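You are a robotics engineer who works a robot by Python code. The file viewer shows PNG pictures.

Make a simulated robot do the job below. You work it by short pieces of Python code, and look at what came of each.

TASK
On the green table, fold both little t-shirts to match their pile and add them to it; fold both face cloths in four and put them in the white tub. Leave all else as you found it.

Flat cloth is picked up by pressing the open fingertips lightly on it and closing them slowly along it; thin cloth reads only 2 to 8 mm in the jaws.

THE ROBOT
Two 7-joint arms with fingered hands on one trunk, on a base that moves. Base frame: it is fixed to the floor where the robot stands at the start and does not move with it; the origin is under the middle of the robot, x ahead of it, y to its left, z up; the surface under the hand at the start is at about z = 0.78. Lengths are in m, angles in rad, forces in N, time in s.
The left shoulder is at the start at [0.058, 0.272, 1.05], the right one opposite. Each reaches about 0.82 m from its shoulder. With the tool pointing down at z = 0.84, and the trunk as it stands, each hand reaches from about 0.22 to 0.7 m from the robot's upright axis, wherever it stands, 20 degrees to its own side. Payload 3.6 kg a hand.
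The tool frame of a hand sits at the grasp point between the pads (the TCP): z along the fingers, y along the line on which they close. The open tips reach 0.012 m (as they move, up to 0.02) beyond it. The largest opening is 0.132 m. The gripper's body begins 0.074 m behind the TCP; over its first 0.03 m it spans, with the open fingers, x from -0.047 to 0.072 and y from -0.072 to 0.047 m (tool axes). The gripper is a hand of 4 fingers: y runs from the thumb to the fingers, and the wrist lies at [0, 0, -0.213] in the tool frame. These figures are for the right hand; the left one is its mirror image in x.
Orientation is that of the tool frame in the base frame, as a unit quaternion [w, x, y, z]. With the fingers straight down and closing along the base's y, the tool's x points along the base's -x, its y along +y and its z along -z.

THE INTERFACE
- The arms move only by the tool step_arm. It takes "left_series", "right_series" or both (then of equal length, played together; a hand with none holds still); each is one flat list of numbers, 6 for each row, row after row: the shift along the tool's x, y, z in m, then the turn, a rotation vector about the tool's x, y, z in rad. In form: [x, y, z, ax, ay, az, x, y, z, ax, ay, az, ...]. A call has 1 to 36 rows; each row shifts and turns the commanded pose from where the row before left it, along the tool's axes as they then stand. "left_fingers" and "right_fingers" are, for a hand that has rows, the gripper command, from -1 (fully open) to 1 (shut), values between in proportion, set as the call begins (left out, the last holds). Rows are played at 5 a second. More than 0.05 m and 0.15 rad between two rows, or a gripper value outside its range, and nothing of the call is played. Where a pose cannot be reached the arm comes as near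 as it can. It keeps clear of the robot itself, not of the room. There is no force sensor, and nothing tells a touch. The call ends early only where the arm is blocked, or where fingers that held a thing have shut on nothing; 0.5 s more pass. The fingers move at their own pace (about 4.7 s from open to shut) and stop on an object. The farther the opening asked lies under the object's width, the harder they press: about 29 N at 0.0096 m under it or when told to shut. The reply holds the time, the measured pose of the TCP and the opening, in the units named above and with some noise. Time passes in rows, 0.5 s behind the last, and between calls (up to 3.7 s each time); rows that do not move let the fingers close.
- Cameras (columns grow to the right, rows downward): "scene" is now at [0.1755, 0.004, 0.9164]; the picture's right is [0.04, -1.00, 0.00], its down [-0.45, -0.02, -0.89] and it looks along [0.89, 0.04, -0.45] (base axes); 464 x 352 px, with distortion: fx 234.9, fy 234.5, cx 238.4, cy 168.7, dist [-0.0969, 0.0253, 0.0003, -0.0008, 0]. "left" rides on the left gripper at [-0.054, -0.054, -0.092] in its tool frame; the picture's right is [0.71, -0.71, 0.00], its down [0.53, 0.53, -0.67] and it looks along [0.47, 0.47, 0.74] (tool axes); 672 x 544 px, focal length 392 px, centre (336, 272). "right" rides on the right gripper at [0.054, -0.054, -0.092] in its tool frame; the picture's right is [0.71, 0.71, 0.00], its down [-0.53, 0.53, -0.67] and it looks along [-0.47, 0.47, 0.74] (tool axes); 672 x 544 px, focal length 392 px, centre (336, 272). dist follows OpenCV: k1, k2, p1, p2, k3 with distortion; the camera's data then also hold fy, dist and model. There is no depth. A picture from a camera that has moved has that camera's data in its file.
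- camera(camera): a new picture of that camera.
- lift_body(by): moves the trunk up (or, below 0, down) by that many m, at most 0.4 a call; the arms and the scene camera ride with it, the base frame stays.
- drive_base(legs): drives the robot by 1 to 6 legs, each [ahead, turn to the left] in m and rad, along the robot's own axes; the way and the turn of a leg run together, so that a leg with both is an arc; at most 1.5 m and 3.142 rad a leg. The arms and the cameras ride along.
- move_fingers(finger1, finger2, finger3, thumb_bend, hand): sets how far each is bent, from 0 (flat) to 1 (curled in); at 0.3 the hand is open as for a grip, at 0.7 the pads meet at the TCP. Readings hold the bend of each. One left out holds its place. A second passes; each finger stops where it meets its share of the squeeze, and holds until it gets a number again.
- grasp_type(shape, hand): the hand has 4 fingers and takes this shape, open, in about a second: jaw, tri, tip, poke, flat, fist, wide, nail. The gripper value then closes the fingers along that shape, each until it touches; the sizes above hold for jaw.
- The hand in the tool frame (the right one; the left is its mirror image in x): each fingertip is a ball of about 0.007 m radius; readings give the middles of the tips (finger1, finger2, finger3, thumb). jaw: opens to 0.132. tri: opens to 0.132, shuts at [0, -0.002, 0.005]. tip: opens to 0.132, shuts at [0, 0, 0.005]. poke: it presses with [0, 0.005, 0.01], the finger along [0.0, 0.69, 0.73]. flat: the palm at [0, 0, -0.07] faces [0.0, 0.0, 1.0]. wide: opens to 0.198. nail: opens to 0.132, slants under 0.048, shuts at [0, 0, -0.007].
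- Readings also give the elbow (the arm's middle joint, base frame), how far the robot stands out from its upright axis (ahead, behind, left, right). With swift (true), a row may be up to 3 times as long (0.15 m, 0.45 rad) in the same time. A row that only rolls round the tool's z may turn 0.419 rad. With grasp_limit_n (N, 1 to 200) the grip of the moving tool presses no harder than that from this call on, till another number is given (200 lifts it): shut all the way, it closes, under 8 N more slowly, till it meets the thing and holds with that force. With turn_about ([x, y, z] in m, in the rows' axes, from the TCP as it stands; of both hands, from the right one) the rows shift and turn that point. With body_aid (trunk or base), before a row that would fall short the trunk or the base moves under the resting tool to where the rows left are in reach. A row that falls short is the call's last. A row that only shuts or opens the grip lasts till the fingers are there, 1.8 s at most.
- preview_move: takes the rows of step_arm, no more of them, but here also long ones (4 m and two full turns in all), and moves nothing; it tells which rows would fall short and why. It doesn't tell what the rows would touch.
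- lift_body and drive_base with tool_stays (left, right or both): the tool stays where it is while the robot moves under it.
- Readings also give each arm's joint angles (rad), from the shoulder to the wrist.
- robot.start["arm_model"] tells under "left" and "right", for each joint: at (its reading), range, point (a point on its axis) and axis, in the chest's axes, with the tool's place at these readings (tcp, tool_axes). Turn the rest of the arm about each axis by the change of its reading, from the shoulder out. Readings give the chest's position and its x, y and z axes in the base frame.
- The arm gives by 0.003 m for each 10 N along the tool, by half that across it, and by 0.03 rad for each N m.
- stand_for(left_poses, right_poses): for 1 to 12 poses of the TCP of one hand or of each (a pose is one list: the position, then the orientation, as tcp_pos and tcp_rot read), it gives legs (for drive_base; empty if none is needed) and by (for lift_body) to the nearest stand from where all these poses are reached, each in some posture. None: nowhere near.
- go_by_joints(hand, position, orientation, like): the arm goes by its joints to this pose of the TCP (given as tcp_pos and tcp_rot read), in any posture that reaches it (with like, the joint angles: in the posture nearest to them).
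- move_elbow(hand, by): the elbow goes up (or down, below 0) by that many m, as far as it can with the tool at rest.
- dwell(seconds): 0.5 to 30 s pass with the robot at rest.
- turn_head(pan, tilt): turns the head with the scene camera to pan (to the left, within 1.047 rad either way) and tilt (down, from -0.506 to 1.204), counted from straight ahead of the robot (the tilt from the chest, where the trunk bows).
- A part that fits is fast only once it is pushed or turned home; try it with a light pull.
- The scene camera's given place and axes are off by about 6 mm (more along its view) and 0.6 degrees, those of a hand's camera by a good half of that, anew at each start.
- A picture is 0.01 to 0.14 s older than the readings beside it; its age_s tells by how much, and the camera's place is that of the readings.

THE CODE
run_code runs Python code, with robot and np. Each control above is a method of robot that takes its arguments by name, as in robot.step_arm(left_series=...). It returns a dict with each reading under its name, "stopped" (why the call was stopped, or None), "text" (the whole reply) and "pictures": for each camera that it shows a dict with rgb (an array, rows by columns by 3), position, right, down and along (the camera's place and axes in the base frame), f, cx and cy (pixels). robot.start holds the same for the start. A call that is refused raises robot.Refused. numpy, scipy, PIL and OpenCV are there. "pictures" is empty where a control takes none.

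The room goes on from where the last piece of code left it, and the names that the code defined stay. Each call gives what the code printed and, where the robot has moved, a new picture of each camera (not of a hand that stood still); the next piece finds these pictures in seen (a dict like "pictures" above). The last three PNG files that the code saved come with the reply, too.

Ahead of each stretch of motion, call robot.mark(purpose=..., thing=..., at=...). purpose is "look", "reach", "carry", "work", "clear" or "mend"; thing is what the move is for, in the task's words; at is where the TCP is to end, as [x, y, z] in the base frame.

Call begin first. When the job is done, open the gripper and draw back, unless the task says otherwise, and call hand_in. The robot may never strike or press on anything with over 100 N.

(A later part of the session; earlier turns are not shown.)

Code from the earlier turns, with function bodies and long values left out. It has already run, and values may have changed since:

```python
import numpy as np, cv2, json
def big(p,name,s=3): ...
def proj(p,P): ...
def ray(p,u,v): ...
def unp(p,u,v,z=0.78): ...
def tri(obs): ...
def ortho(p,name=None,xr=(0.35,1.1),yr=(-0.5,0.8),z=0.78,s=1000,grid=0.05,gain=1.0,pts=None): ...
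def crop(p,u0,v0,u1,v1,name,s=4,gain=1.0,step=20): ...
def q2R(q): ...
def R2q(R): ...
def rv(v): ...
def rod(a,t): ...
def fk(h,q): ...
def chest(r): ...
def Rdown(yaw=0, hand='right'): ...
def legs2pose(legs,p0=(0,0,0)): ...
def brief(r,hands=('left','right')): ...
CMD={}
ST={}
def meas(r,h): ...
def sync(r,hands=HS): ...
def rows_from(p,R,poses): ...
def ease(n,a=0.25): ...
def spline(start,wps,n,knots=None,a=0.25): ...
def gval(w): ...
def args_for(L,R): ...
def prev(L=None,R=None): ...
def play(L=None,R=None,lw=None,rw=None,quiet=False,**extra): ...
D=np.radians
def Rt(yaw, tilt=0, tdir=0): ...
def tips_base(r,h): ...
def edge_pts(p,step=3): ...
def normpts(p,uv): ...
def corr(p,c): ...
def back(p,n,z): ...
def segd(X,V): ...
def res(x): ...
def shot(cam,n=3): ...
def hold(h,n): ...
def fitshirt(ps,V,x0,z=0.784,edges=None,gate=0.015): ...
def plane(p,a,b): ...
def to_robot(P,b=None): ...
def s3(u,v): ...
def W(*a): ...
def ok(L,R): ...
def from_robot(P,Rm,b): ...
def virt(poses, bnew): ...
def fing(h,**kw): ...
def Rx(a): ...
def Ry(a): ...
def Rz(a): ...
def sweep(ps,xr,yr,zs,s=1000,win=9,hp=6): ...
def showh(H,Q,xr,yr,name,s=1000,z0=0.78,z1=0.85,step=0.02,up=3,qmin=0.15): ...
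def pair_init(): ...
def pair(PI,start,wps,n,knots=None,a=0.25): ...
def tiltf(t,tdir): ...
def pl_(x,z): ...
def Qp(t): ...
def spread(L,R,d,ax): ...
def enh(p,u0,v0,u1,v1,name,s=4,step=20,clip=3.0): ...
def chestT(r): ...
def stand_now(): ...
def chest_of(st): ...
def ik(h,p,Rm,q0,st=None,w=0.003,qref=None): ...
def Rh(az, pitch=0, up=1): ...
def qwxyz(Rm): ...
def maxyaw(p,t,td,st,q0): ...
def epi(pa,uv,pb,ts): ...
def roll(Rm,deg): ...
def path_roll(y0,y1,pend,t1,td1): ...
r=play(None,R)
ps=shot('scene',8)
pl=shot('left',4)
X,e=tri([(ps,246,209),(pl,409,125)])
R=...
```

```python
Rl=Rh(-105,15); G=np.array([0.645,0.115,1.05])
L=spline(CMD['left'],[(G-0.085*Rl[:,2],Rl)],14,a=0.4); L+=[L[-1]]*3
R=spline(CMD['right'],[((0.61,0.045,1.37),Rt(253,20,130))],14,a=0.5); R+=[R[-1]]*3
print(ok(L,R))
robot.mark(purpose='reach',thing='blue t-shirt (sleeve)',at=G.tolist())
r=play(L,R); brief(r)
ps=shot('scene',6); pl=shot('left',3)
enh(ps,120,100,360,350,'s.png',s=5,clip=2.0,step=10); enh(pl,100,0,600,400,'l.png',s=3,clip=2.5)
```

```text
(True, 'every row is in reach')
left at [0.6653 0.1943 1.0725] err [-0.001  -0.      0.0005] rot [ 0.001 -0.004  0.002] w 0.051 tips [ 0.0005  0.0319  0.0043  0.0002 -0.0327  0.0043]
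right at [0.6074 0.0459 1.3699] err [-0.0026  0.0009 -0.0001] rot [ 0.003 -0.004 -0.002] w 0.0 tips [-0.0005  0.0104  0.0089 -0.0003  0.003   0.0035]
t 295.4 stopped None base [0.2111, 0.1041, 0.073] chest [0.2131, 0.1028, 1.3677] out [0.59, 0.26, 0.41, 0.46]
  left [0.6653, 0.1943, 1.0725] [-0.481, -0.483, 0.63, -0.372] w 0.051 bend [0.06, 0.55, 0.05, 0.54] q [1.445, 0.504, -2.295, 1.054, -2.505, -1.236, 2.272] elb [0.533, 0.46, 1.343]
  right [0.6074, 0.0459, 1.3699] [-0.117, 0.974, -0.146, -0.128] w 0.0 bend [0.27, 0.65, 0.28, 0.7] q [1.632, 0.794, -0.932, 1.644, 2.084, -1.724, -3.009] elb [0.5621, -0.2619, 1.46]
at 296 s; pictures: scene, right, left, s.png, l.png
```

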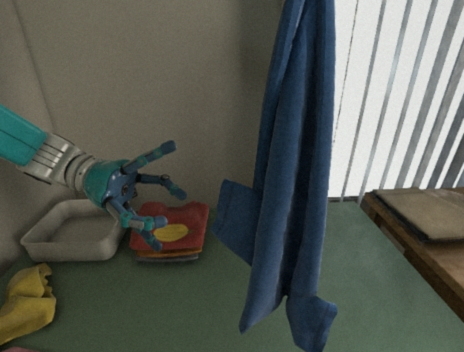

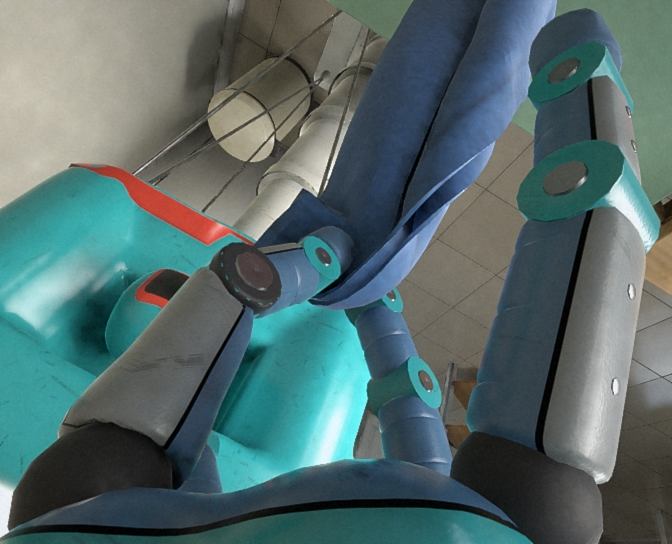

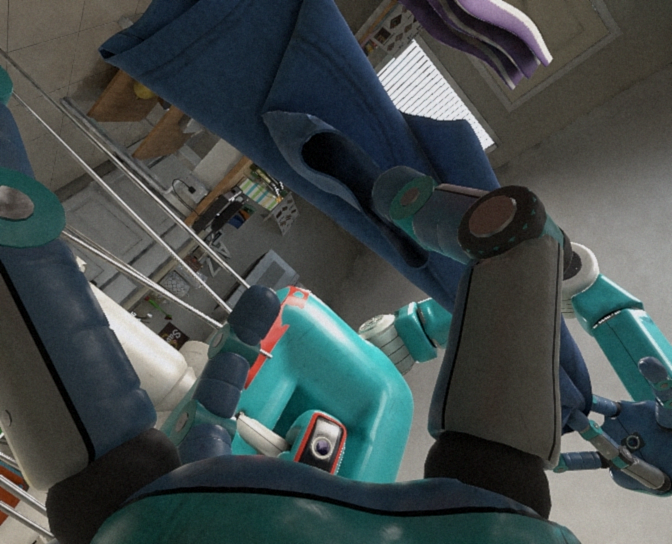

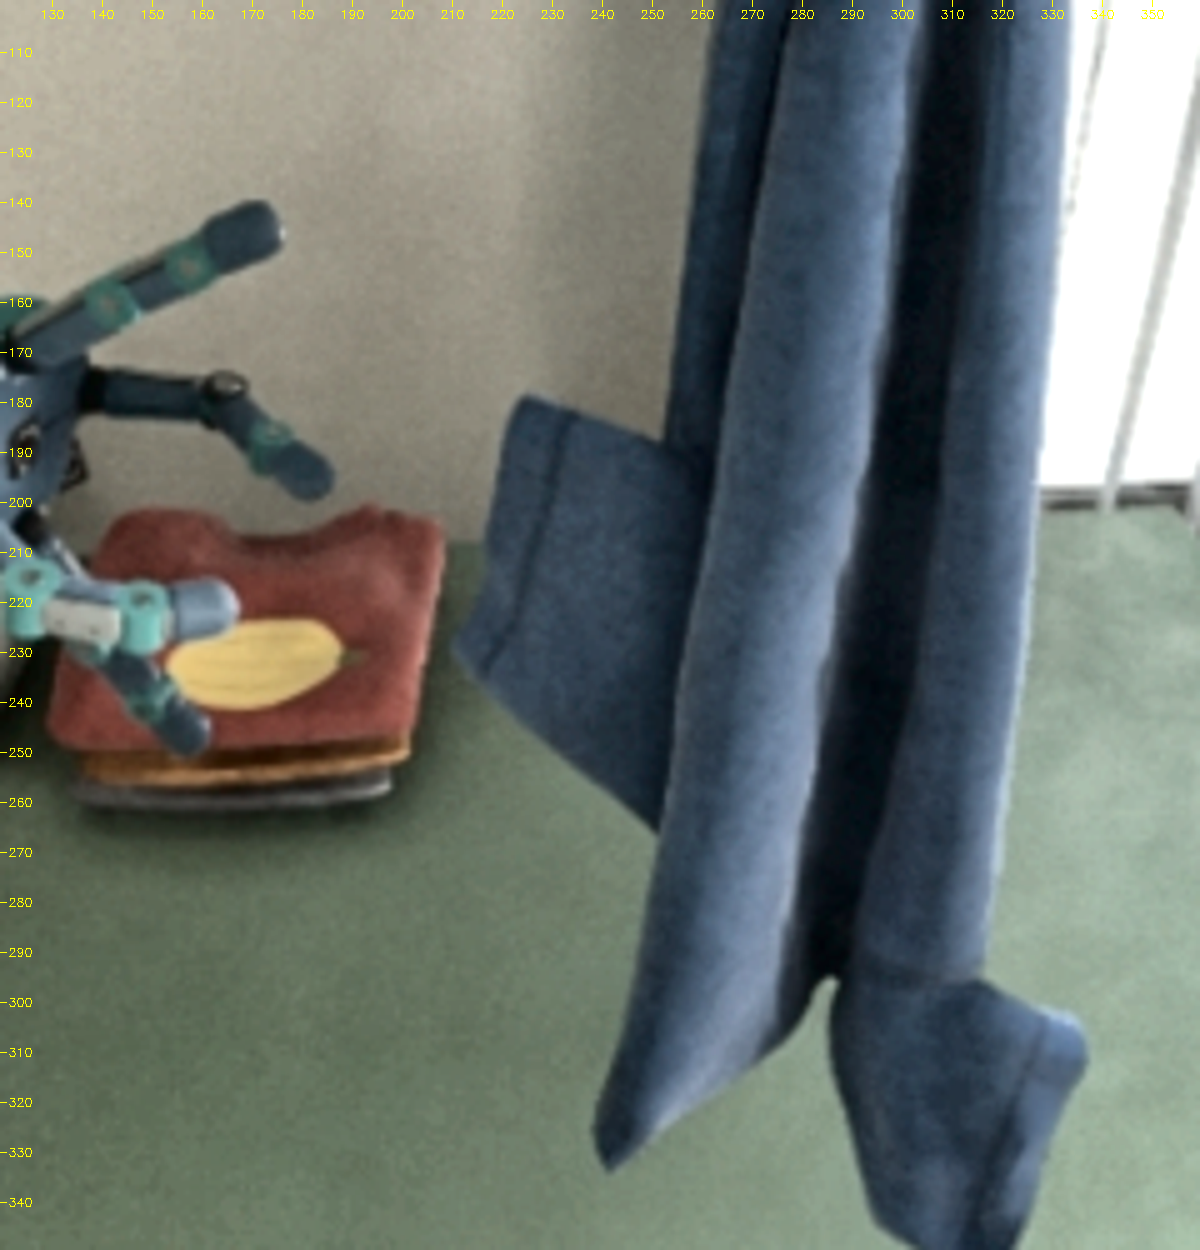

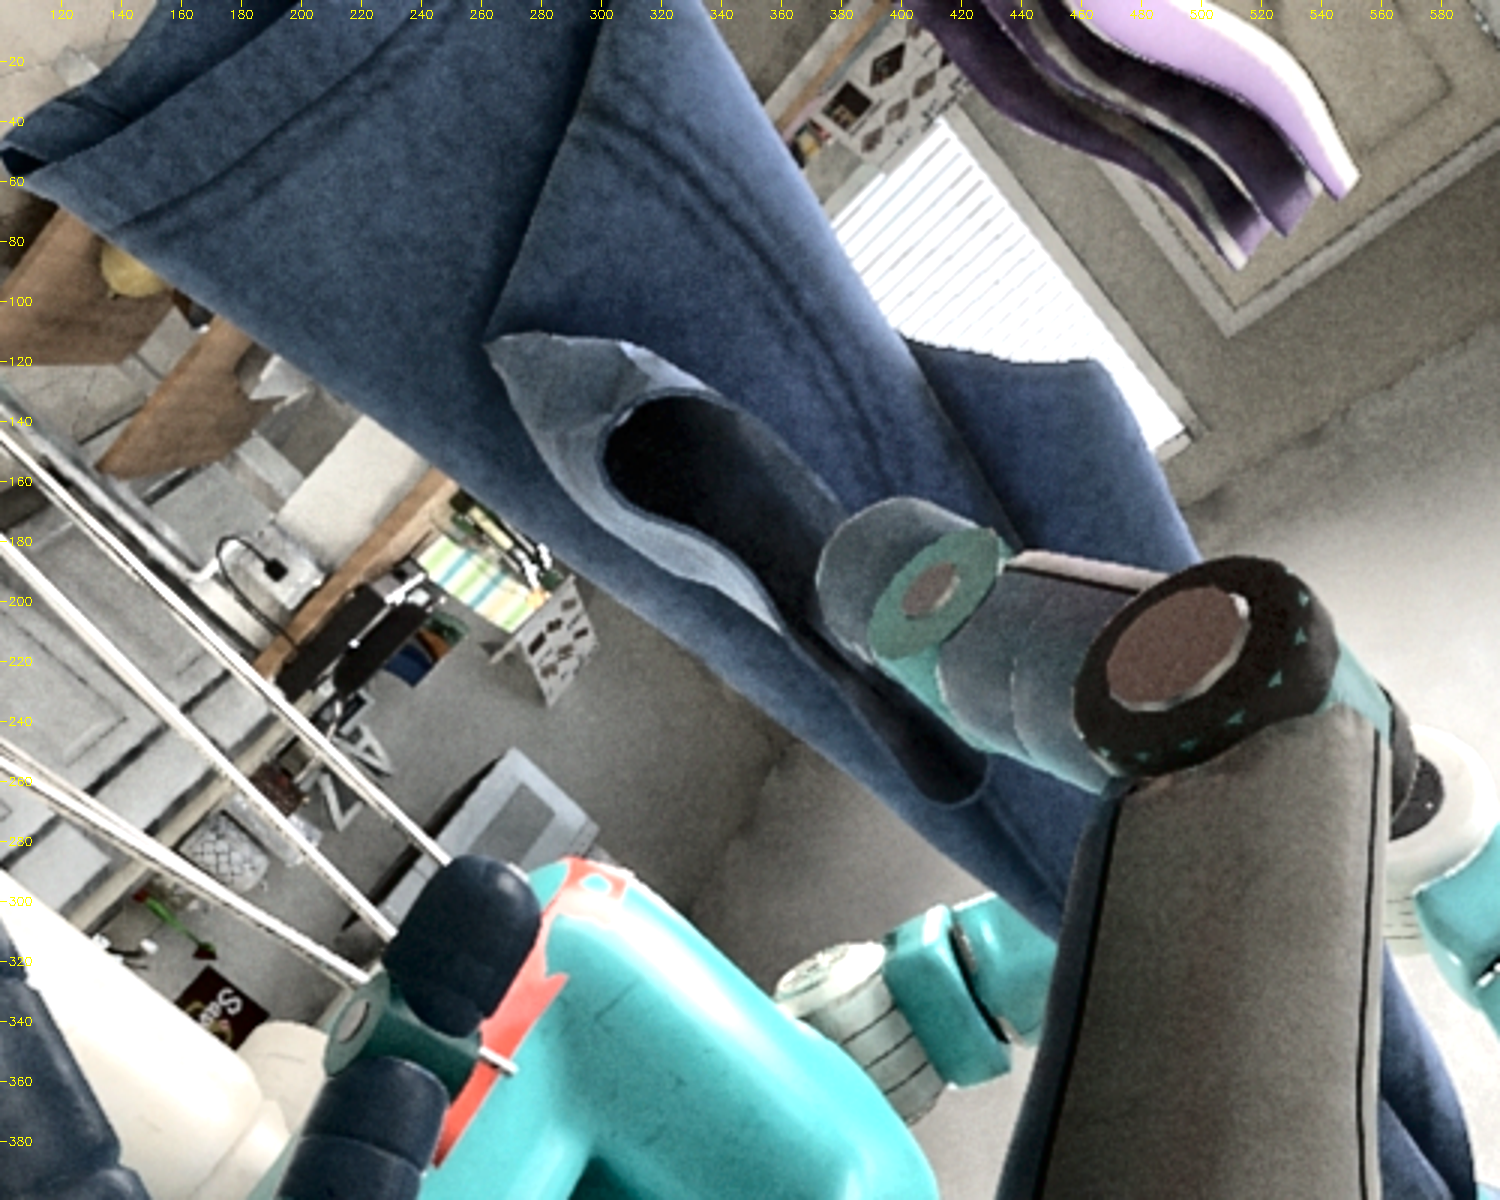

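```python
ps=shot('scene',6); pl=shot('left',3)
T,e=tri([(ps,210.5,229),(pl,263,114)]); print(T,e)
U,e=tri([(ps,224,178.5),(pl,422,264)]); print(U,e)
S,e=tri([(ps,251,266),(pl,298,20)]); print(S,e)
r=ST['r']; print([ (proj(ps,t).round(0),proj(pl,t).round(0)) for t in tips_base(r,'left')])
enh(ps,190,160,280,280,'s.png',s=8,clip=2.0,step=10); enh(pl,220,0,460,290,'l.png',s=4,clip=2.5)
```

```text
[0.6582 0.1385 1.0273] [array([-3.7,  5.9]), array([25.8, -2. ])]
[0.6386 0.11   1.1327] [array([0.3, 2.5]), array([4.9, 2.7])]
[0.6443 0.0663 0.9861] [array([ 2.6, -5.9]), array([-18.6,   1.6])]
[(array([156., 249.]), array([-41.,  33.])), (array([159., 223.]), array([265., 305.])), (array([170., 149.]), array([486., 401.])), (array([180., 197.]), array([402., 198.]))]
at 296 s; pictures: s.png, l.png
```

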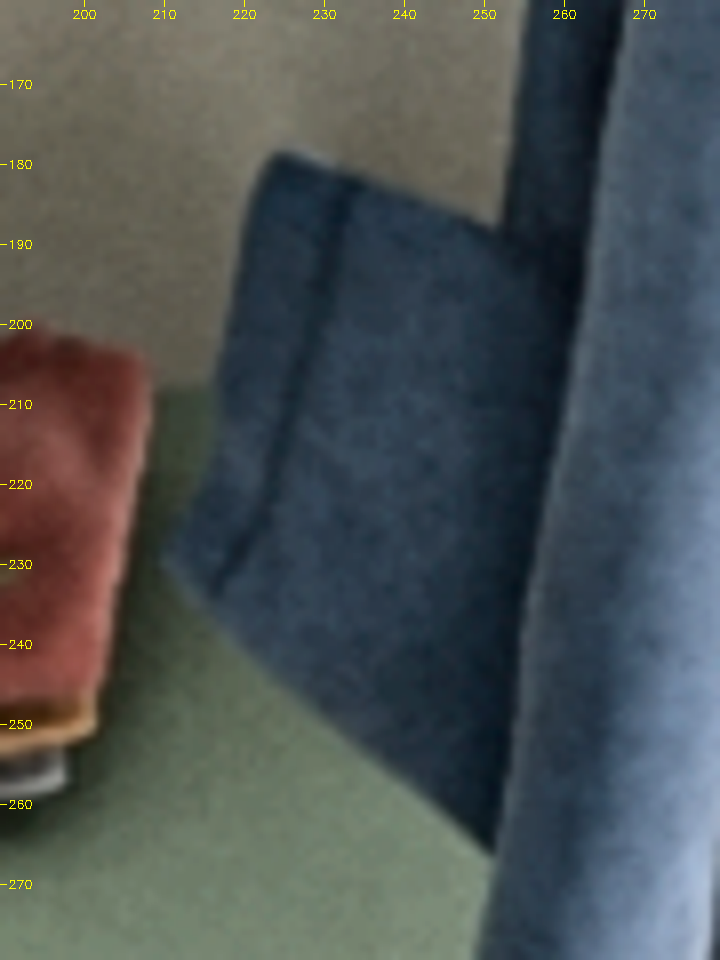

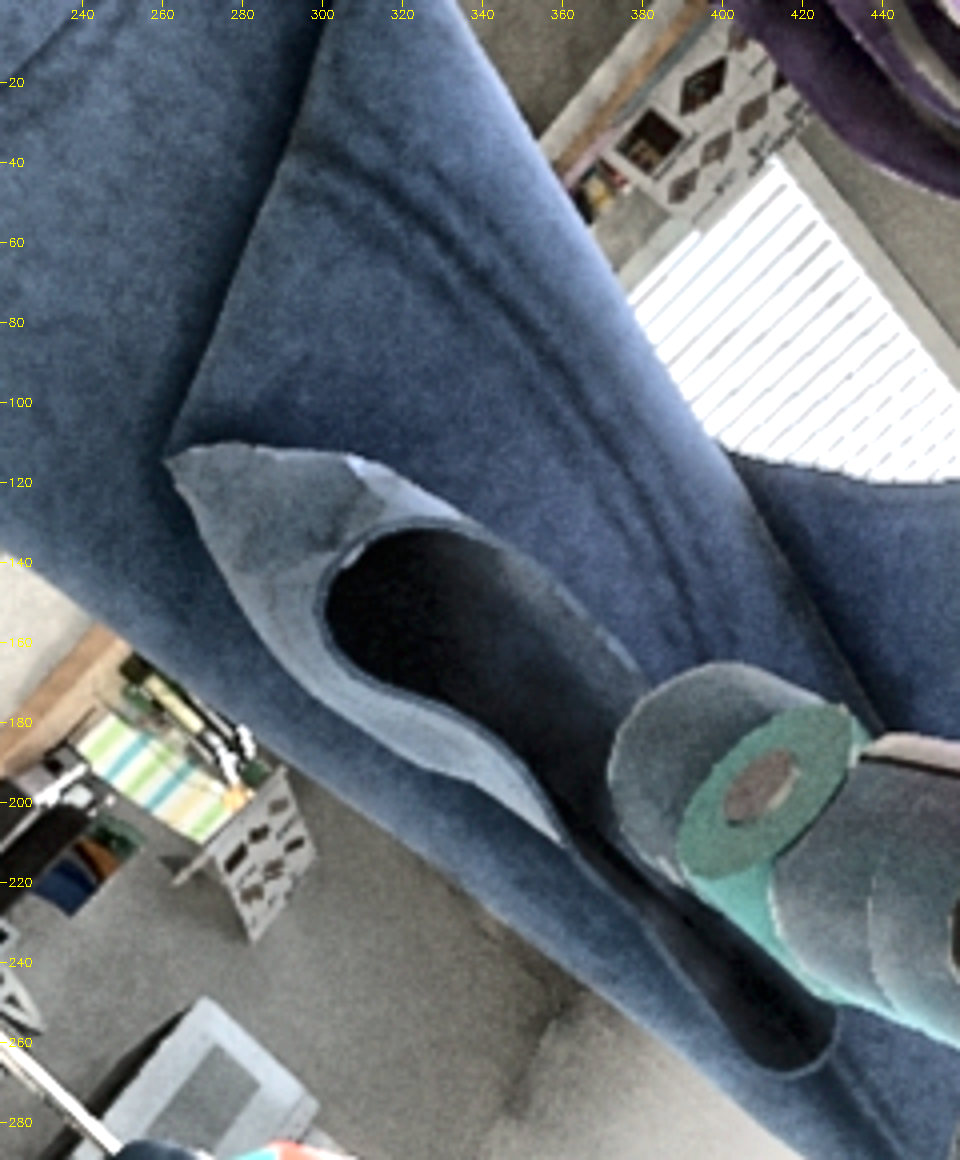

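```python
for uv in [(263,114),(310,113),(340,130),(300,175),(350,200),(294,40)]:
    print(uv); epi(pl,uv,ps,np.arange(0.15,0.26,0.02))
```

```text
(263, 114)
[0.665 0.162 1.024] [192.4 233.7]
[0.653 0.146 1.021] [202.1 240.2]
[0.642 0.13  1.018] [212.3 247. ]
[0.63  0.114 1.016] [223. 254.]
[0.618 0.098 1.013] [234.2 261.4]
[0.607 0.081 1.01 ] [246. 269.]
(310, 113)
[0.675 0.154 1.035] [197.5 224.2]
[0.664 0.137 1.033] [208.  229.1]
[0.654 0.12  1.032] [218.9 234.2]
[0.644 0.103 1.031] [230.3 239.5]
[0.633 0.086 1.03 ] [242.3 245. ]
[0.623 0.069 1.029] [254.8 250.7]
(340, 130)
[0.678 0.152 1.046] [198.7 217.2]
[0.668 0.134 1.046] [209.4 221. ]
[0.658 0.117 1.047] [220.6 224.9]
[0.648 0.1   1.047] [232.4 229.1]
[0.638 0.082 1.047] [244.7 233.4]
[0.628 0.065 1.048] [257.7 237.8]
(300, 175)
[0.66  0.164 1.047] [189.3 224. ]
[0.648 0.148 1.048] [198.9 229.1]
[0.635 0.132 1.048] [209.2 234.6]
[0.623 0.117 1.049] [220.3 240.4]
[0.611 0.101 1.049] [232.  246.6]
[0.598 0.085 1.05 ] [244.6 253.2]
(350, 200)
[0.667 0.161 1.067] [190.8 210.7]
[0.655 0.145 1.07 ] [200.8 213.7]
[0.644 0.129 1.073] [211.5 216.8]
[0.633 0.112 1.076] [223.  220.2]
[0.621 0.096 1.079] [235.4 223.7]
[0.61  0.08  1.082] [248.7 227.5]
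(294, 40)
[0.686 0.15  1.015] [201.3 228.8]
[0.677 0.133 1.012] [211.7 234.1]
[0.668 0.115 1.008] [222.4 239.5]
[0.66  0.098 1.004] [233.5 245.1]
[0.651 0.08  1.   ] [244.8 250.7]
[0.642 0.063 0.996] [256.4 256.4]
at 296 s; pictures: none, as the robot has not moved
```

```python
T,e=tri([(ps,210.5,229),(pl,304,140)]); print(T,e)
G=np.array([0.640,0.117,1.049]); Rl=roll(Rh(-107,13),-18)
b=ST['r']['robot x, y, heading']
def RF(p,yaw,t=0,td=0): return from_robot(np.array(p,float),Rt(yaw,t,td),b)
L1=spline(CMD['left'],[(G,Rl)],8)
HL=RF((0.40,0.09,1.33),188,25,-25); HR=RF((0.455,-0.225,1.28),75,15,20)
kn=[0,0.45,1]
L2=spline(L1[-1],[((0.63,0.20,1.14),Rt(185,35,-60)),HL],28,knots=kn)
R2=spline(CMD['right'],[((0.655,-0.03,1.34),Rt(175,18,80)),HR],28,knots=kn)
print(np.round([np.linalg.norm(a[0]-b_[0]) for a,b_ in zip(L2,R2)],3), np.linalg.norm(G-CMD['right'][0]))
o=prev(L1+L2,hold('right',8)+R2)
```

```text
[0.653  0.1331 1.0405] [array([-0.7,  1.5]), array([ 5.6, -0.2])]
[0.33  0.329 0.328 0.326 0.323 0.321 0.318 0.316 0.314 0.312 0.31  0.308 0.306 0.303 0.301 0.299 0.298 0.297 0.298 0.3   0.303 0.307 0.311 0.315 0.319 0.321
 0.323 0.324] 0.3303407331831788
left_series 36 max step 0.0181 0.106
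right_series 36 max step 0.0102 0.143
every row is in reach
left fingertips at the last pose, as now bent (base frame): [[0.581, 0.316, 1.317], [0.573, 0.214, 1.314], [0.612, 0.132, 1.36], [0.631, 0.23, 1.337]]
right fingertips at the last pose, as now bent (base frame): [[0.608, -0.071, 1.26], [0.683, -0.076, 1.273], [0.752, -0.101, 1.293], [0.68, -0.083, 1.277]]
at 296 s; pictures: scene
```

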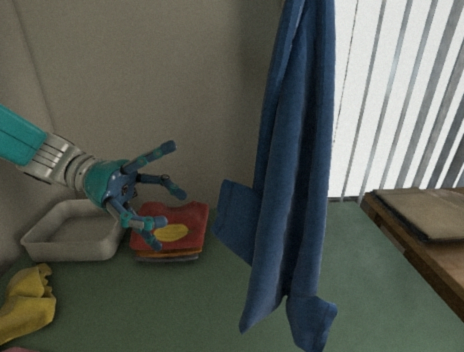

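```python
G=np.array([0.642,0.118,1.049])
L1=spline(CMD['left'],[(G,Rl)],8)
r=play(L1,None)
pl0=shot('left',1); ps0=shot('scene',2)
enh(ps0,150,130,290,290,'s0.png',s=6,clip=2.0,step=10)
r=play(hold('left',9),None,lw=0.0)
ps=shot('scene',4); pl=shot('left',2)
enh(ps,150,130,290,290,'s.png',s=6,clip=2.0,step=10); enh(pl,150,100,520,420,'l.png',s=3,clip=2.5)
```

```text
left at [0.6408 0.1177 1.0496] err [-0.0012 -0.0003  0.0006] rot [-0.003 -0.001 -0.002] w 0.051 tips [ 0.0005  0.0319  0.0043  0.0002 -0.0327  0.0043]
left at [0.6409 0.1182 1.0497] err [-0.0011  0.0002  0.0007] rot [-0.003 -0.001 -0.002] w 0.0 tips [ 0.0008  0.0048  0.0098  0.0004 -0.0047  0.0069]
at 304 s; pictures: scene, left, s0.png, s.png, l.png
```

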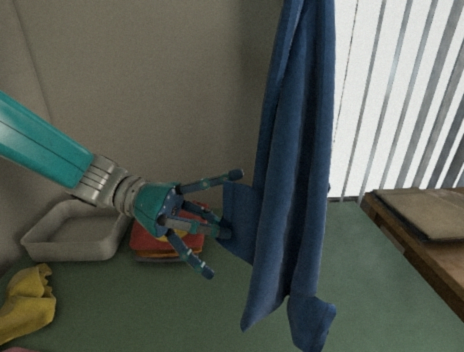

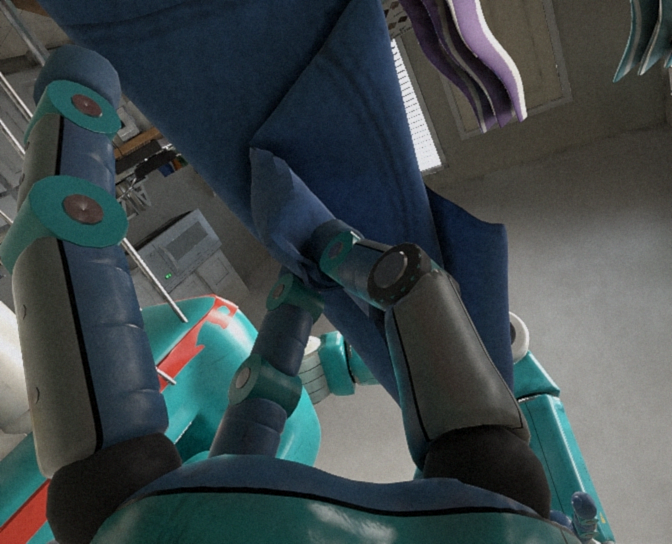

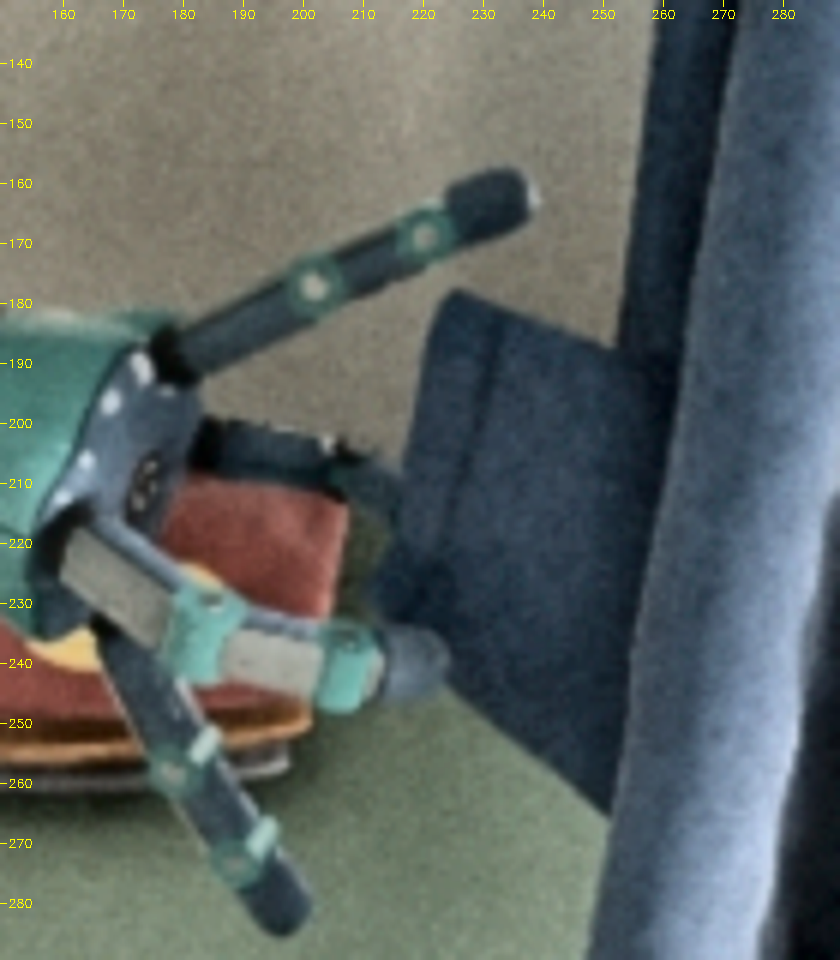

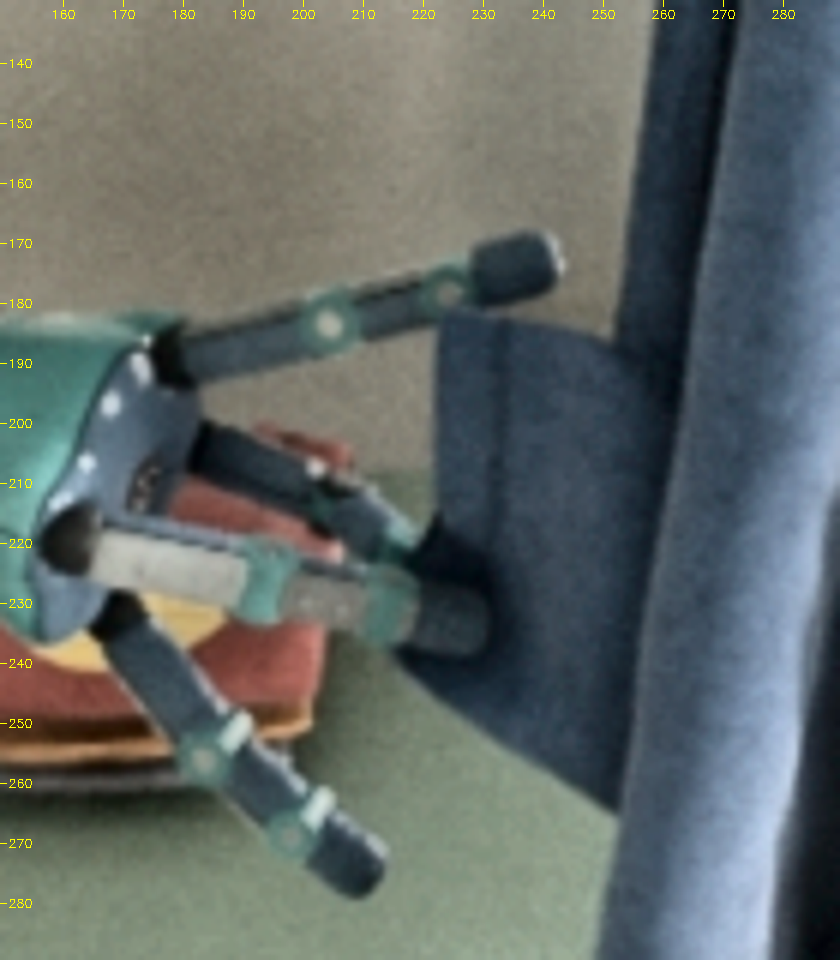

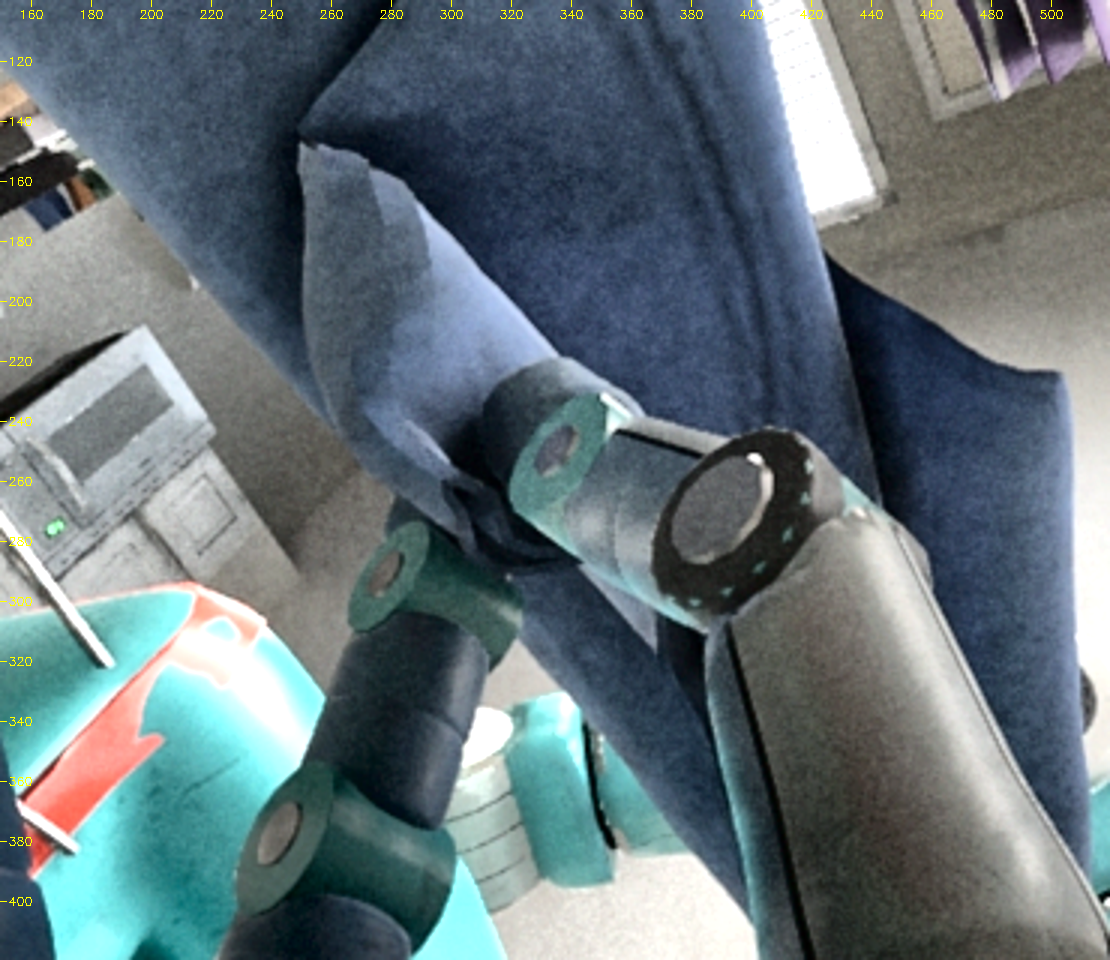

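```python
HL=RF((0.41,0.09,1.33),188,25,-25); HR=RF((0.455,-0.228,1.28),60,15,20)
kn=[0,0.45,1]
L2=spline(CMD['left'],[((0.63,0.20,1.14),Rt(185,35,-60)),HL],32,knots=kn)
R2=spline(CMD['right'],[((0.655,-0.03,1.34),Rt(166,18,80)),HR],32,knots=kn)
L2+=[L2[-1]]*2; R2+=[R2[-1]]*2
o=prev(L2,R2)
if 'every row' in o['text']:
    robot.mark(purpose='work',thing='blue t-shirt (spread it)',at=HL[0].tolist())
    r=play(L2,R2); brief(r)
    ps=shot('scene',6); big(ps,'s.png',3)
```

```text
left_series 34 max step 0.0157 0.092
right_series 34 max step 0.0089 0.139
every row is in reach
left fingertips at the last pose, as now bent (base frame): [[0.6, 0.296, 1.309], [0.609, 0.221, 1.319], [0.624, 0.143, 1.35], [0.618, 0.224, 1.326]]
right fingertips at the last pose, as now bent (base frame): [[0.614, -0.056, 1.263], [0.686, -0.08, 1.273], [0.746, -0.123, 1.289], [0.681, -0.087, 1.277]]
left at [0.6117 0.2234 1.33  ] err [-0.0017 -0.0004  0.    ] rot [-0.003 -0.006  0.002] w 0.0 tips [-0.0002  0.0062  0.0107  0.0004 -0.0047  0.0069]
right at [ 0.6787 -0.0899  1.28  ] err [-0.0028  0.0002  0.    ] rot [ 0.003 -0.007  0.003] w 0.0 tips [-0.0005  0.0104  0.0089  0.0002  0.0031  0.0032]
t 310.9 stopped None base [0.2111, 0.1041, 0.073] chest [0.2129, 0.1028, 1.3686] out [0.53, 0.26, 0.42, 0.56]
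  left [0.6117, 0.2234, 1.33] [-0.068, 0.76, -0.612, 0.209] w 0.0 bend [0.27, 0.66, 0.18, 0.7] q [2.553, 0.892, -2.14, 2.121, -1.152, 0.707, 1.566] elb [0.3831, 0.4689, 1.6592]
  right [0.6787, -0.0899, 1.28] [0.107, 0.22, 0.966, 0.081] w 0.0 bend [0.27, 0.65, 0.28, 0.7] q [1.653, 1.227, -1.33, 2.005, 1.689, -1.365, 0.089] elb [0.4931, -0.3709, 1.483]
at 312 s; pictures: scene, right, left, s.png
```

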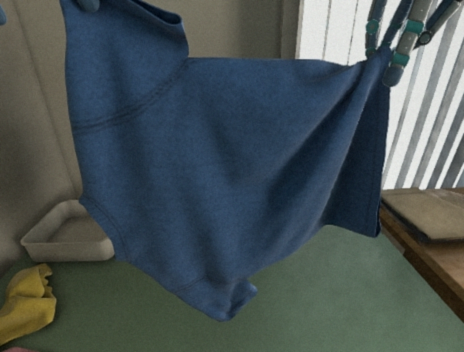

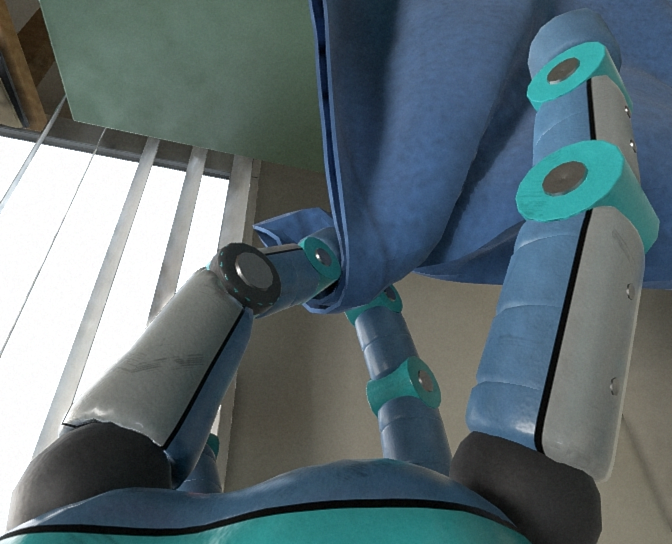

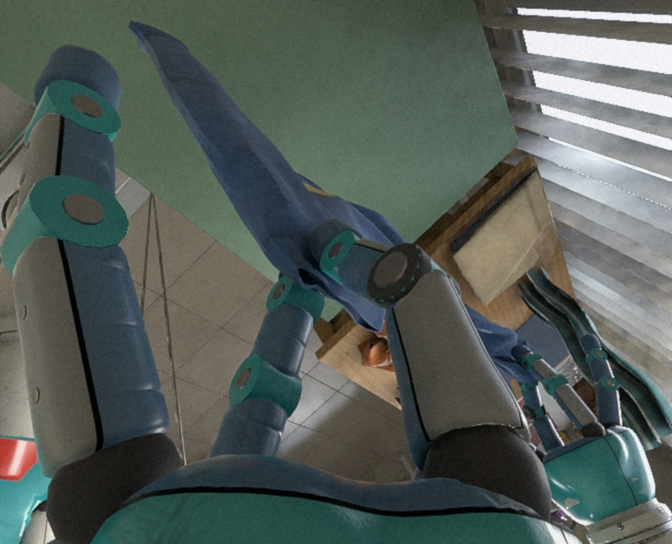

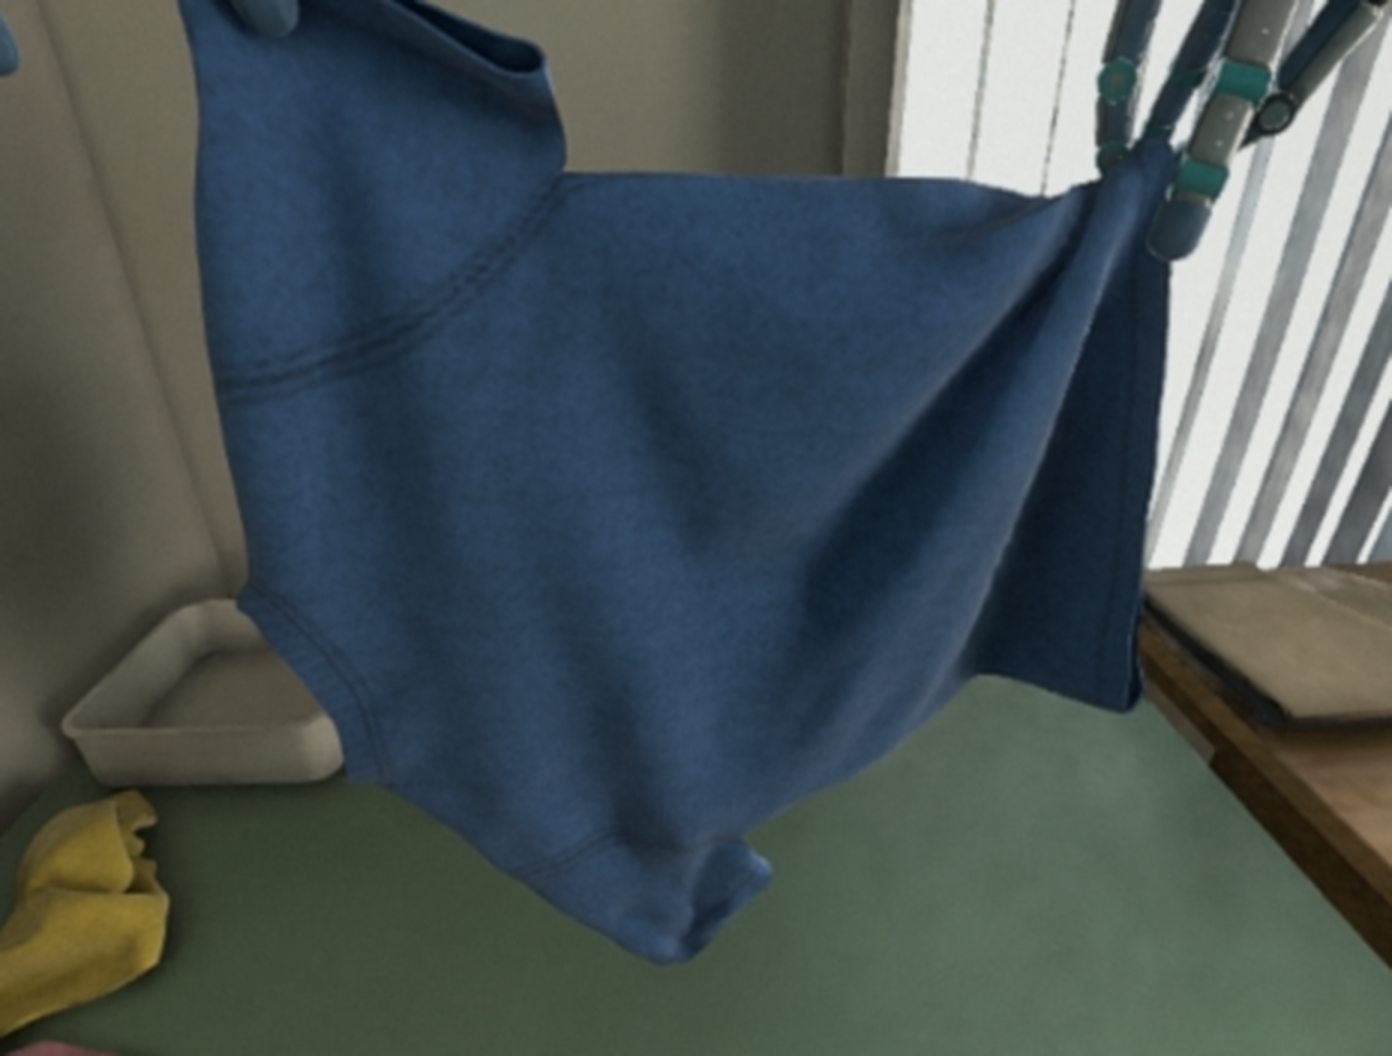

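```python
pL=meas(r,'left')[0]; pR=meas(r,'right')[0]
u=pL-pR; u[2]=0; u/=np.linalg.norm(u); nrm=np.array([u[1],-u[0],0])
def onpl(p,uv):
    d=ray(p,*uv); t=((pR-p['position'])@nrm)/(d@nrm); X=p['position']+d*t
    return np.array([(X-pR)@u,X[2]-pR[2]]),X
for n,uv in [('underarm corner',(181,15)),('armpit',(188,58)),('shoulder',(73,130)),('collar1',(79,201)),('collar2',(115,259)),('shoulder2',(172,291)),('T2',(224,321)),('U2',(257,290)),('armpit2',(247,279)),('K',(378,237)),('hem top',(390,55))]:
    a,X=onpl(ps,uv); print(n,a.round(3),X.round(3))
print('T',(pL-pR)@u,(pL-pR)[2],nrm)
pl=shot('left',2); pr=shot('right',2)
print(tri([(ps,79,201),(pl,131,22)]))
```

```text
underarm corner [0.242 0.031] [0.628 0.147 1.311]
armpit [ 0.238 -0.006] [0.629 0.143 1.274]
shoulder [ 0.356 -0.069] [0.604 0.258 1.211]
collar1 [ 0.372 -0.151] [0.601 0.274 1.129]
collar2 [ 0.354 -0.246] [0.605 0.256 1.034]
shoulder2 [ 0.29 -0.33] [0.618 0.194 0.95 ]
T2 [ 0.21  -0.445] [0.635 0.115 0.835]
U2 [ 0.149 -0.373] [0.647 0.056 0.907]
armpit2 [ 0.169 -0.337] [0.643 0.075 0.943]
K [-0.089 -0.305] [ 0.697 -0.177  0.975]
hem top [-0.003  0.005] [ 0.679 -0.093  1.285]
T 0.32038397275768954 0.050000000000000044 [0.9779 0.2091 0.    ]
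(array([0.6144, 0.2872, 1.1193]), [array([-2.1,  0.7]), array([4.4, 1.3])])
at 312 s; pictures: none, as the robot has not moved
```

```python
LA=D(-8); E1=np.array([np.cos(LA),np.sin(LA),0]); E2=np.array([-np.sin(LA),np.cos(LA),0]); O=np.array([0.74,-0.085,0])
def lay(a,b_,z): return O+a*E1+b_*E2+np.array([0,0,z])
def pairpose(a,H,slope,tl,tr,gap=0.10):
    C_=lay(a,-0.198,0.781+H); T_=lay(a+gap*np.cos(D(slope)),0.115,0.781+H+gap*np.sin(D(slope)))
    return (T_,Rt(172,*tl)),(C_,Rt(37,*tr))
S1=[pairpose(-0.265,0.44,90,(18,-80),(8,0)),pairpose(-0.225,0.37,88,(18,-70),(8,0)),pairpose(-0.10,0.25,80,(20,-50),(12,0))]
S3=[pairpose(-0.027,0.25,78,(20,-50),(12,0)),pairpose(0.06,0.18,68,(30,-35),(20,-5)),pairpose(0.112,0.11,50,(38,-28),(27,-5)),pairpose(0.145,0.04,15,(42,-25),(30,-5))]
b1=(0.211,0.104,-0.35); b2=(0.281,0.078,-0.35)
def chk(Ls,Rs,bn,dz=0):
    f=lambda P:None if P is None else [(p+[0,0,dz],Rm) for p,Rm in virt(P,bn)]
    return ok(f(Ls),f(Rs))
print(chk([s[0] for s in S1],[s[1] for s in S1],b1))
print(chk([S1[-1][0]],[S1[-1][1]],b1,0.21))
print(chk([s[0] for s in S3],[s[1] for s in S3],b2,0.21))
for s in S1+S3: print(s[0][0].round(3),s[1][0].round(3),to_robot(s[0][0],list(b1)).round(3),to_robot(s[1][0],list(b1)).round(3))
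```

```text
(True, 'every row is in reach')
(True, 'every row is in reach')
(True, 'every row is in reach')
[0.494 0.066 1.321] [ 0.45  -0.244  1.221] [0.279 0.061 1.321] [ 0.344 -0.245  1.221]
[0.537 0.06  1.251] [ 0.49  -0.25   1.151] [0.321 0.07  1.251] [ 0.383 -0.237  1.151]
[0.674 0.04  1.129] [ 0.613 -0.267  1.031] [0.457 0.099 1.129] [ 0.505 -0.211  1.031]
[0.75  0.03  1.129] [ 0.686 -0.277  1.031] [0.532 0.115 1.129] [ 0.577 -0.195  1.031]
[0.853 0.015 1.054] [ 0.772 -0.289  0.961] [0.633 0.137 1.054] [ 0.662 -0.177  0.961]
[0.931 0.004 0.968] [ 0.823 -0.297  0.891] [0.71  0.153 0.968] [ 0.713 -0.166  0.891]
[ 0.995 -0.005  0.847] [ 0.856 -0.301  0.821] [0.774 0.167 0.847] [ 0.745 -0.16   0.821]
at 312 s; pictures: scene
```

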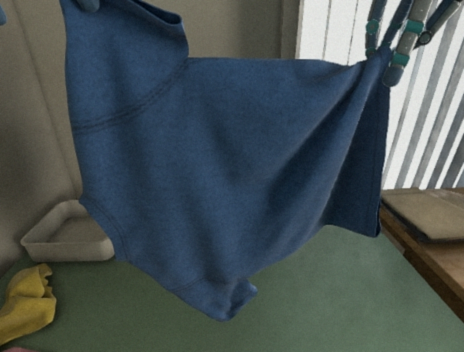

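```python
robot.mark(purpose='carry',thing='blue t-shirt (to the free part of the table)',at=S1[0][0][0].tolist())
r=robot.drive_base(legs=[[0.0,-0.423]]); sync(r); brief(r,())
L=spline(CMD['left'],[S1[0][0]],14,a=0.4); R=spline(CMD['right'],[S1[0][1]],14,a=0.4)
print(ok(L,R))
r=play(L,R)
r=robot.turn_head(pan=0.0,tilt=0.85); ST['r']=r; brief(r)
ps=shot('scene',4); big(ps,'s.png',3)
```

```text
t 313.9 stopped None base [0.2175, 0.1249, -0.361] chest [0.2155, 0.121, 1.3685] out [0.53, 0.26, 0.42, 0.56]
(True, 'every row is in reach')
left at [0.4939 0.066  1.3207] err [ 0.0003  0.0002 -0.0003] rot [-0.001 -0.004  0.003] w 0.0 tips [-0.0002  0.0062  0.0107  0.0005 -0.0052  0.0054]
right at [ 0.4499 -0.2433  1.2211] err [-0.0001  0.0009  0.0001] rot [0.002 0.    0.001] w 0.0 tips [-0.0005  0.0104  0.0089  0.0002  0.0031  0.0032]
t 319.4 stopped None base [0.2175, 0.1249, -0.361] chest [0.2155, 0.121, 1.3685] out [0.42, 0.26, 0.42, 0.6]
  left [0.4937, 0.0661, 1.3204] [-0.079, -0.649, 0.745, -0.136] w 0.0 bend [0.27, 0.66, 0.18, 0.7] q [2.594, 0.883, -1.955, 2.307, -0.894, 0.684, 1.749] elb [0.5089, 0.38, 1.6692]
  right [0.4499, -0.2433, 1.221] [0.062, 0.445, 0.893, 0.032] w 0.0 bend [0.27, 0.65, 0.28, 0.7] q [1.534, 1.412, -1.351, 2.358, 1.676, -1.339, 0.265] elb [0.2169, -0.4479, 1.4679]
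at 322 s; pictures: scene, right, left, s.png
```

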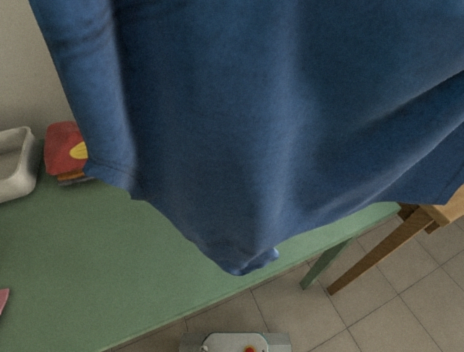

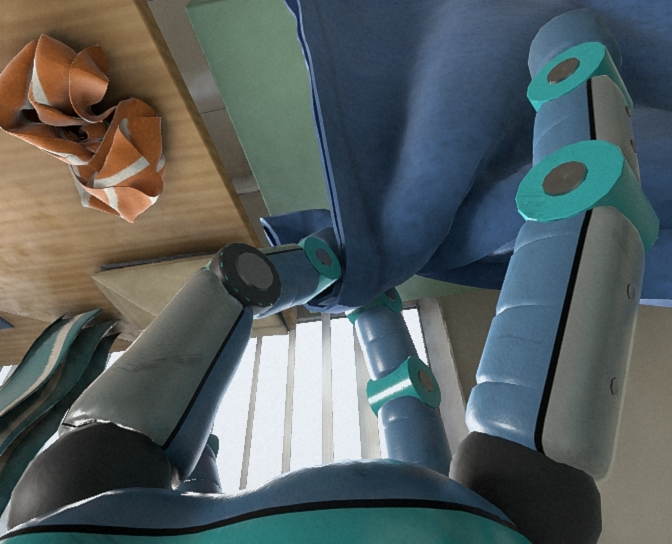

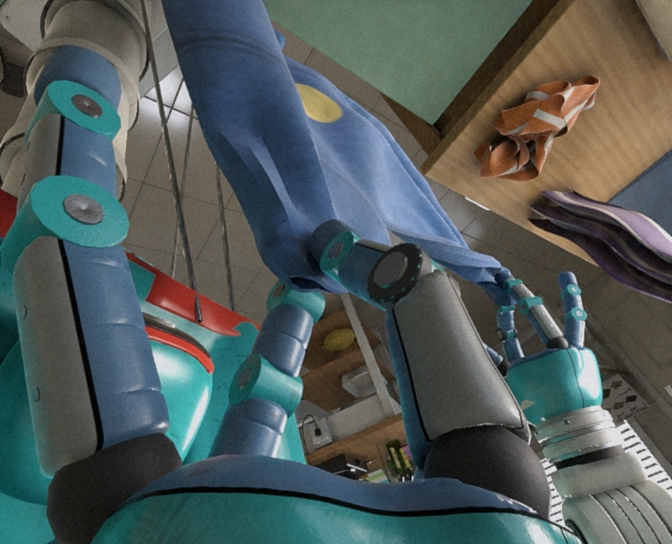

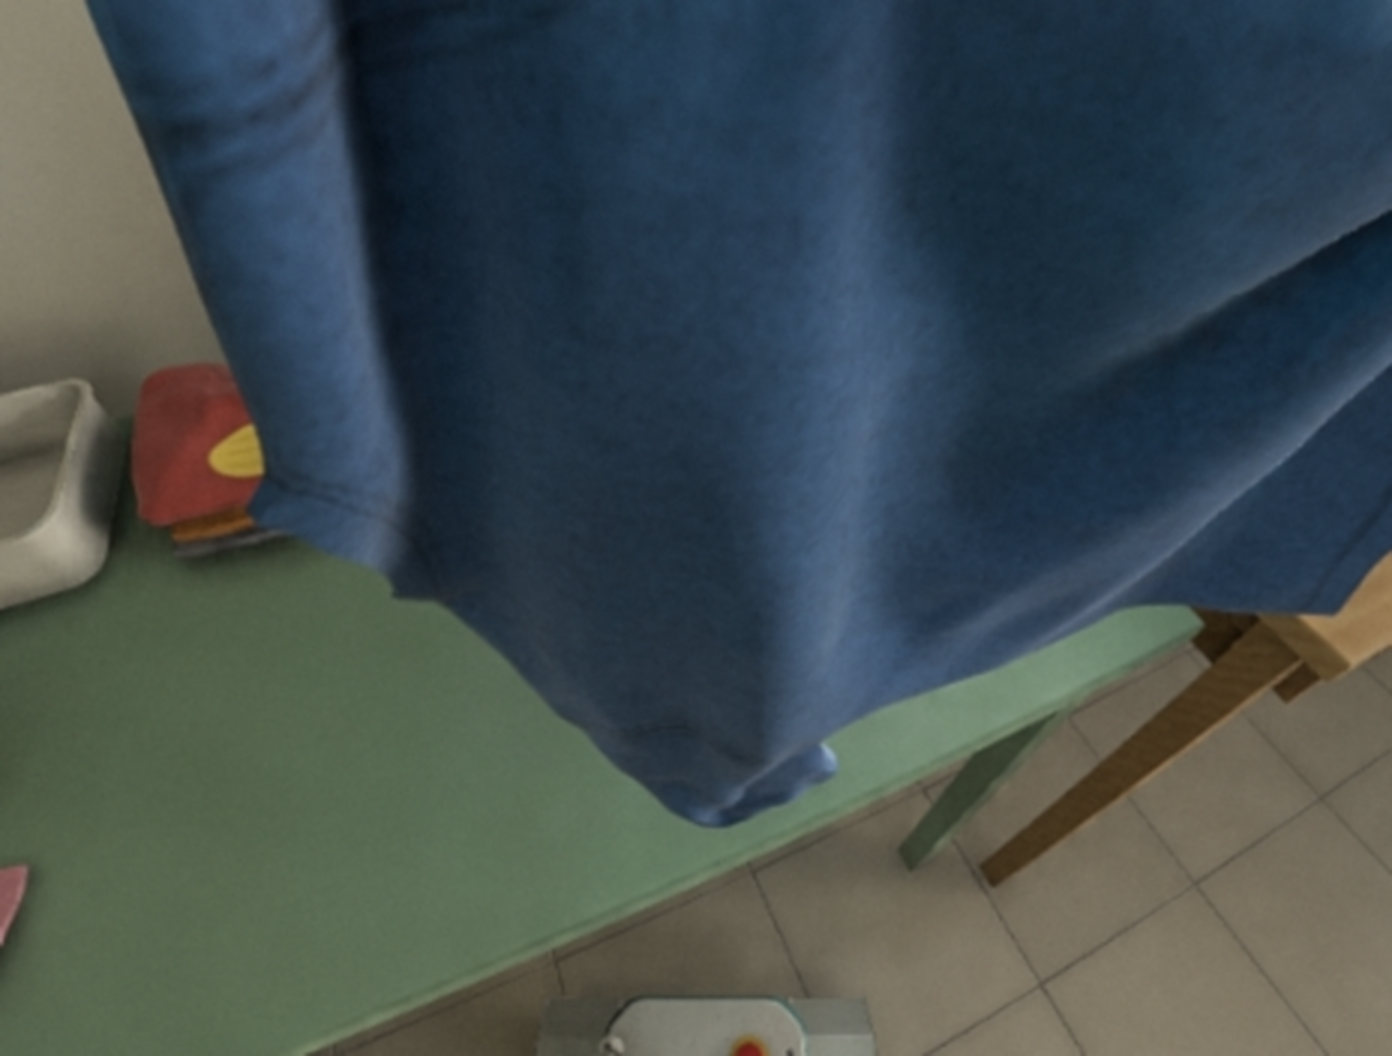

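```python
O=np.array([0.74,-0.078,0])
S1=[pairpose(-0.225,0.385,88,(18,-70),(8,0),0.085),pairpose(-0.10,0.26,80,(20,-50),(12,0),0.085)]
L=spline(CMD['left'],[s[0] for s in S1],20,knots=[0,0.3,1]); R=spline(CMD['right'],[s[1] for s in S1],20,knots=[0,0.3,1])
print(ok(L,R))
robot.mark(purpose='carry',thing='blue t-shirt (lay it flat)',at=[0.99,0.0,0.85])
r=play(L,R)
r=robot.lift_body(by=-0.21,tool_stays='both'); sync(r); brief(r)
ps=shot('scene',4); big(ps,'s.png',3)
```

```text
(True, 'every row is in reach')
left at [0.6717 0.0479 1.1236] err [ 0.0001  0.0002 -0.0011] rot [ 0.003  0.004 -0.004] w 0.0 tips [-0.0002  0.0062  0.0107  0.0004 -0.0051  0.0067]
right at [ 0.6134 -0.2601  1.0404] err [-0.      0.0001 -0.0006] rot [-0.002  0.003 -0.003] w 0.0 tips [-0.0005  0.0104  0.0089 -0.0004  0.0038  0.0029]
t 334.6 stopped None base [0.2175, 0.1249, -0.362] chest [0.2205, 0.1191, 1.1599] out [0.58, 0.25, 0.44, 0.53]
  left [0.6718, 0.0478, 1.1253] [-0.004, -0.645, 0.745, -0.173] w 0.0 bend [0.27, 0.66, 0.18, 0.7] q [2.337, 0.911, -1.932, 1.883, -1.087, 0.948, 1.45] elb [0.5781, 0.378, 1.4071]
  right [0.6131, -0.2598, 1.0413] [0.092, 0.445, 0.89, 0.048] w 0.0 bend [0.27, 0.65, 0.28, 0.7] q [1.627, 1.08, -1.358, 1.759, 1.674, -1.379, 0.021] elb [0.322, -0.4121, 1.2518]
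at 335 s; pictures: scene, right, left, s.png
```

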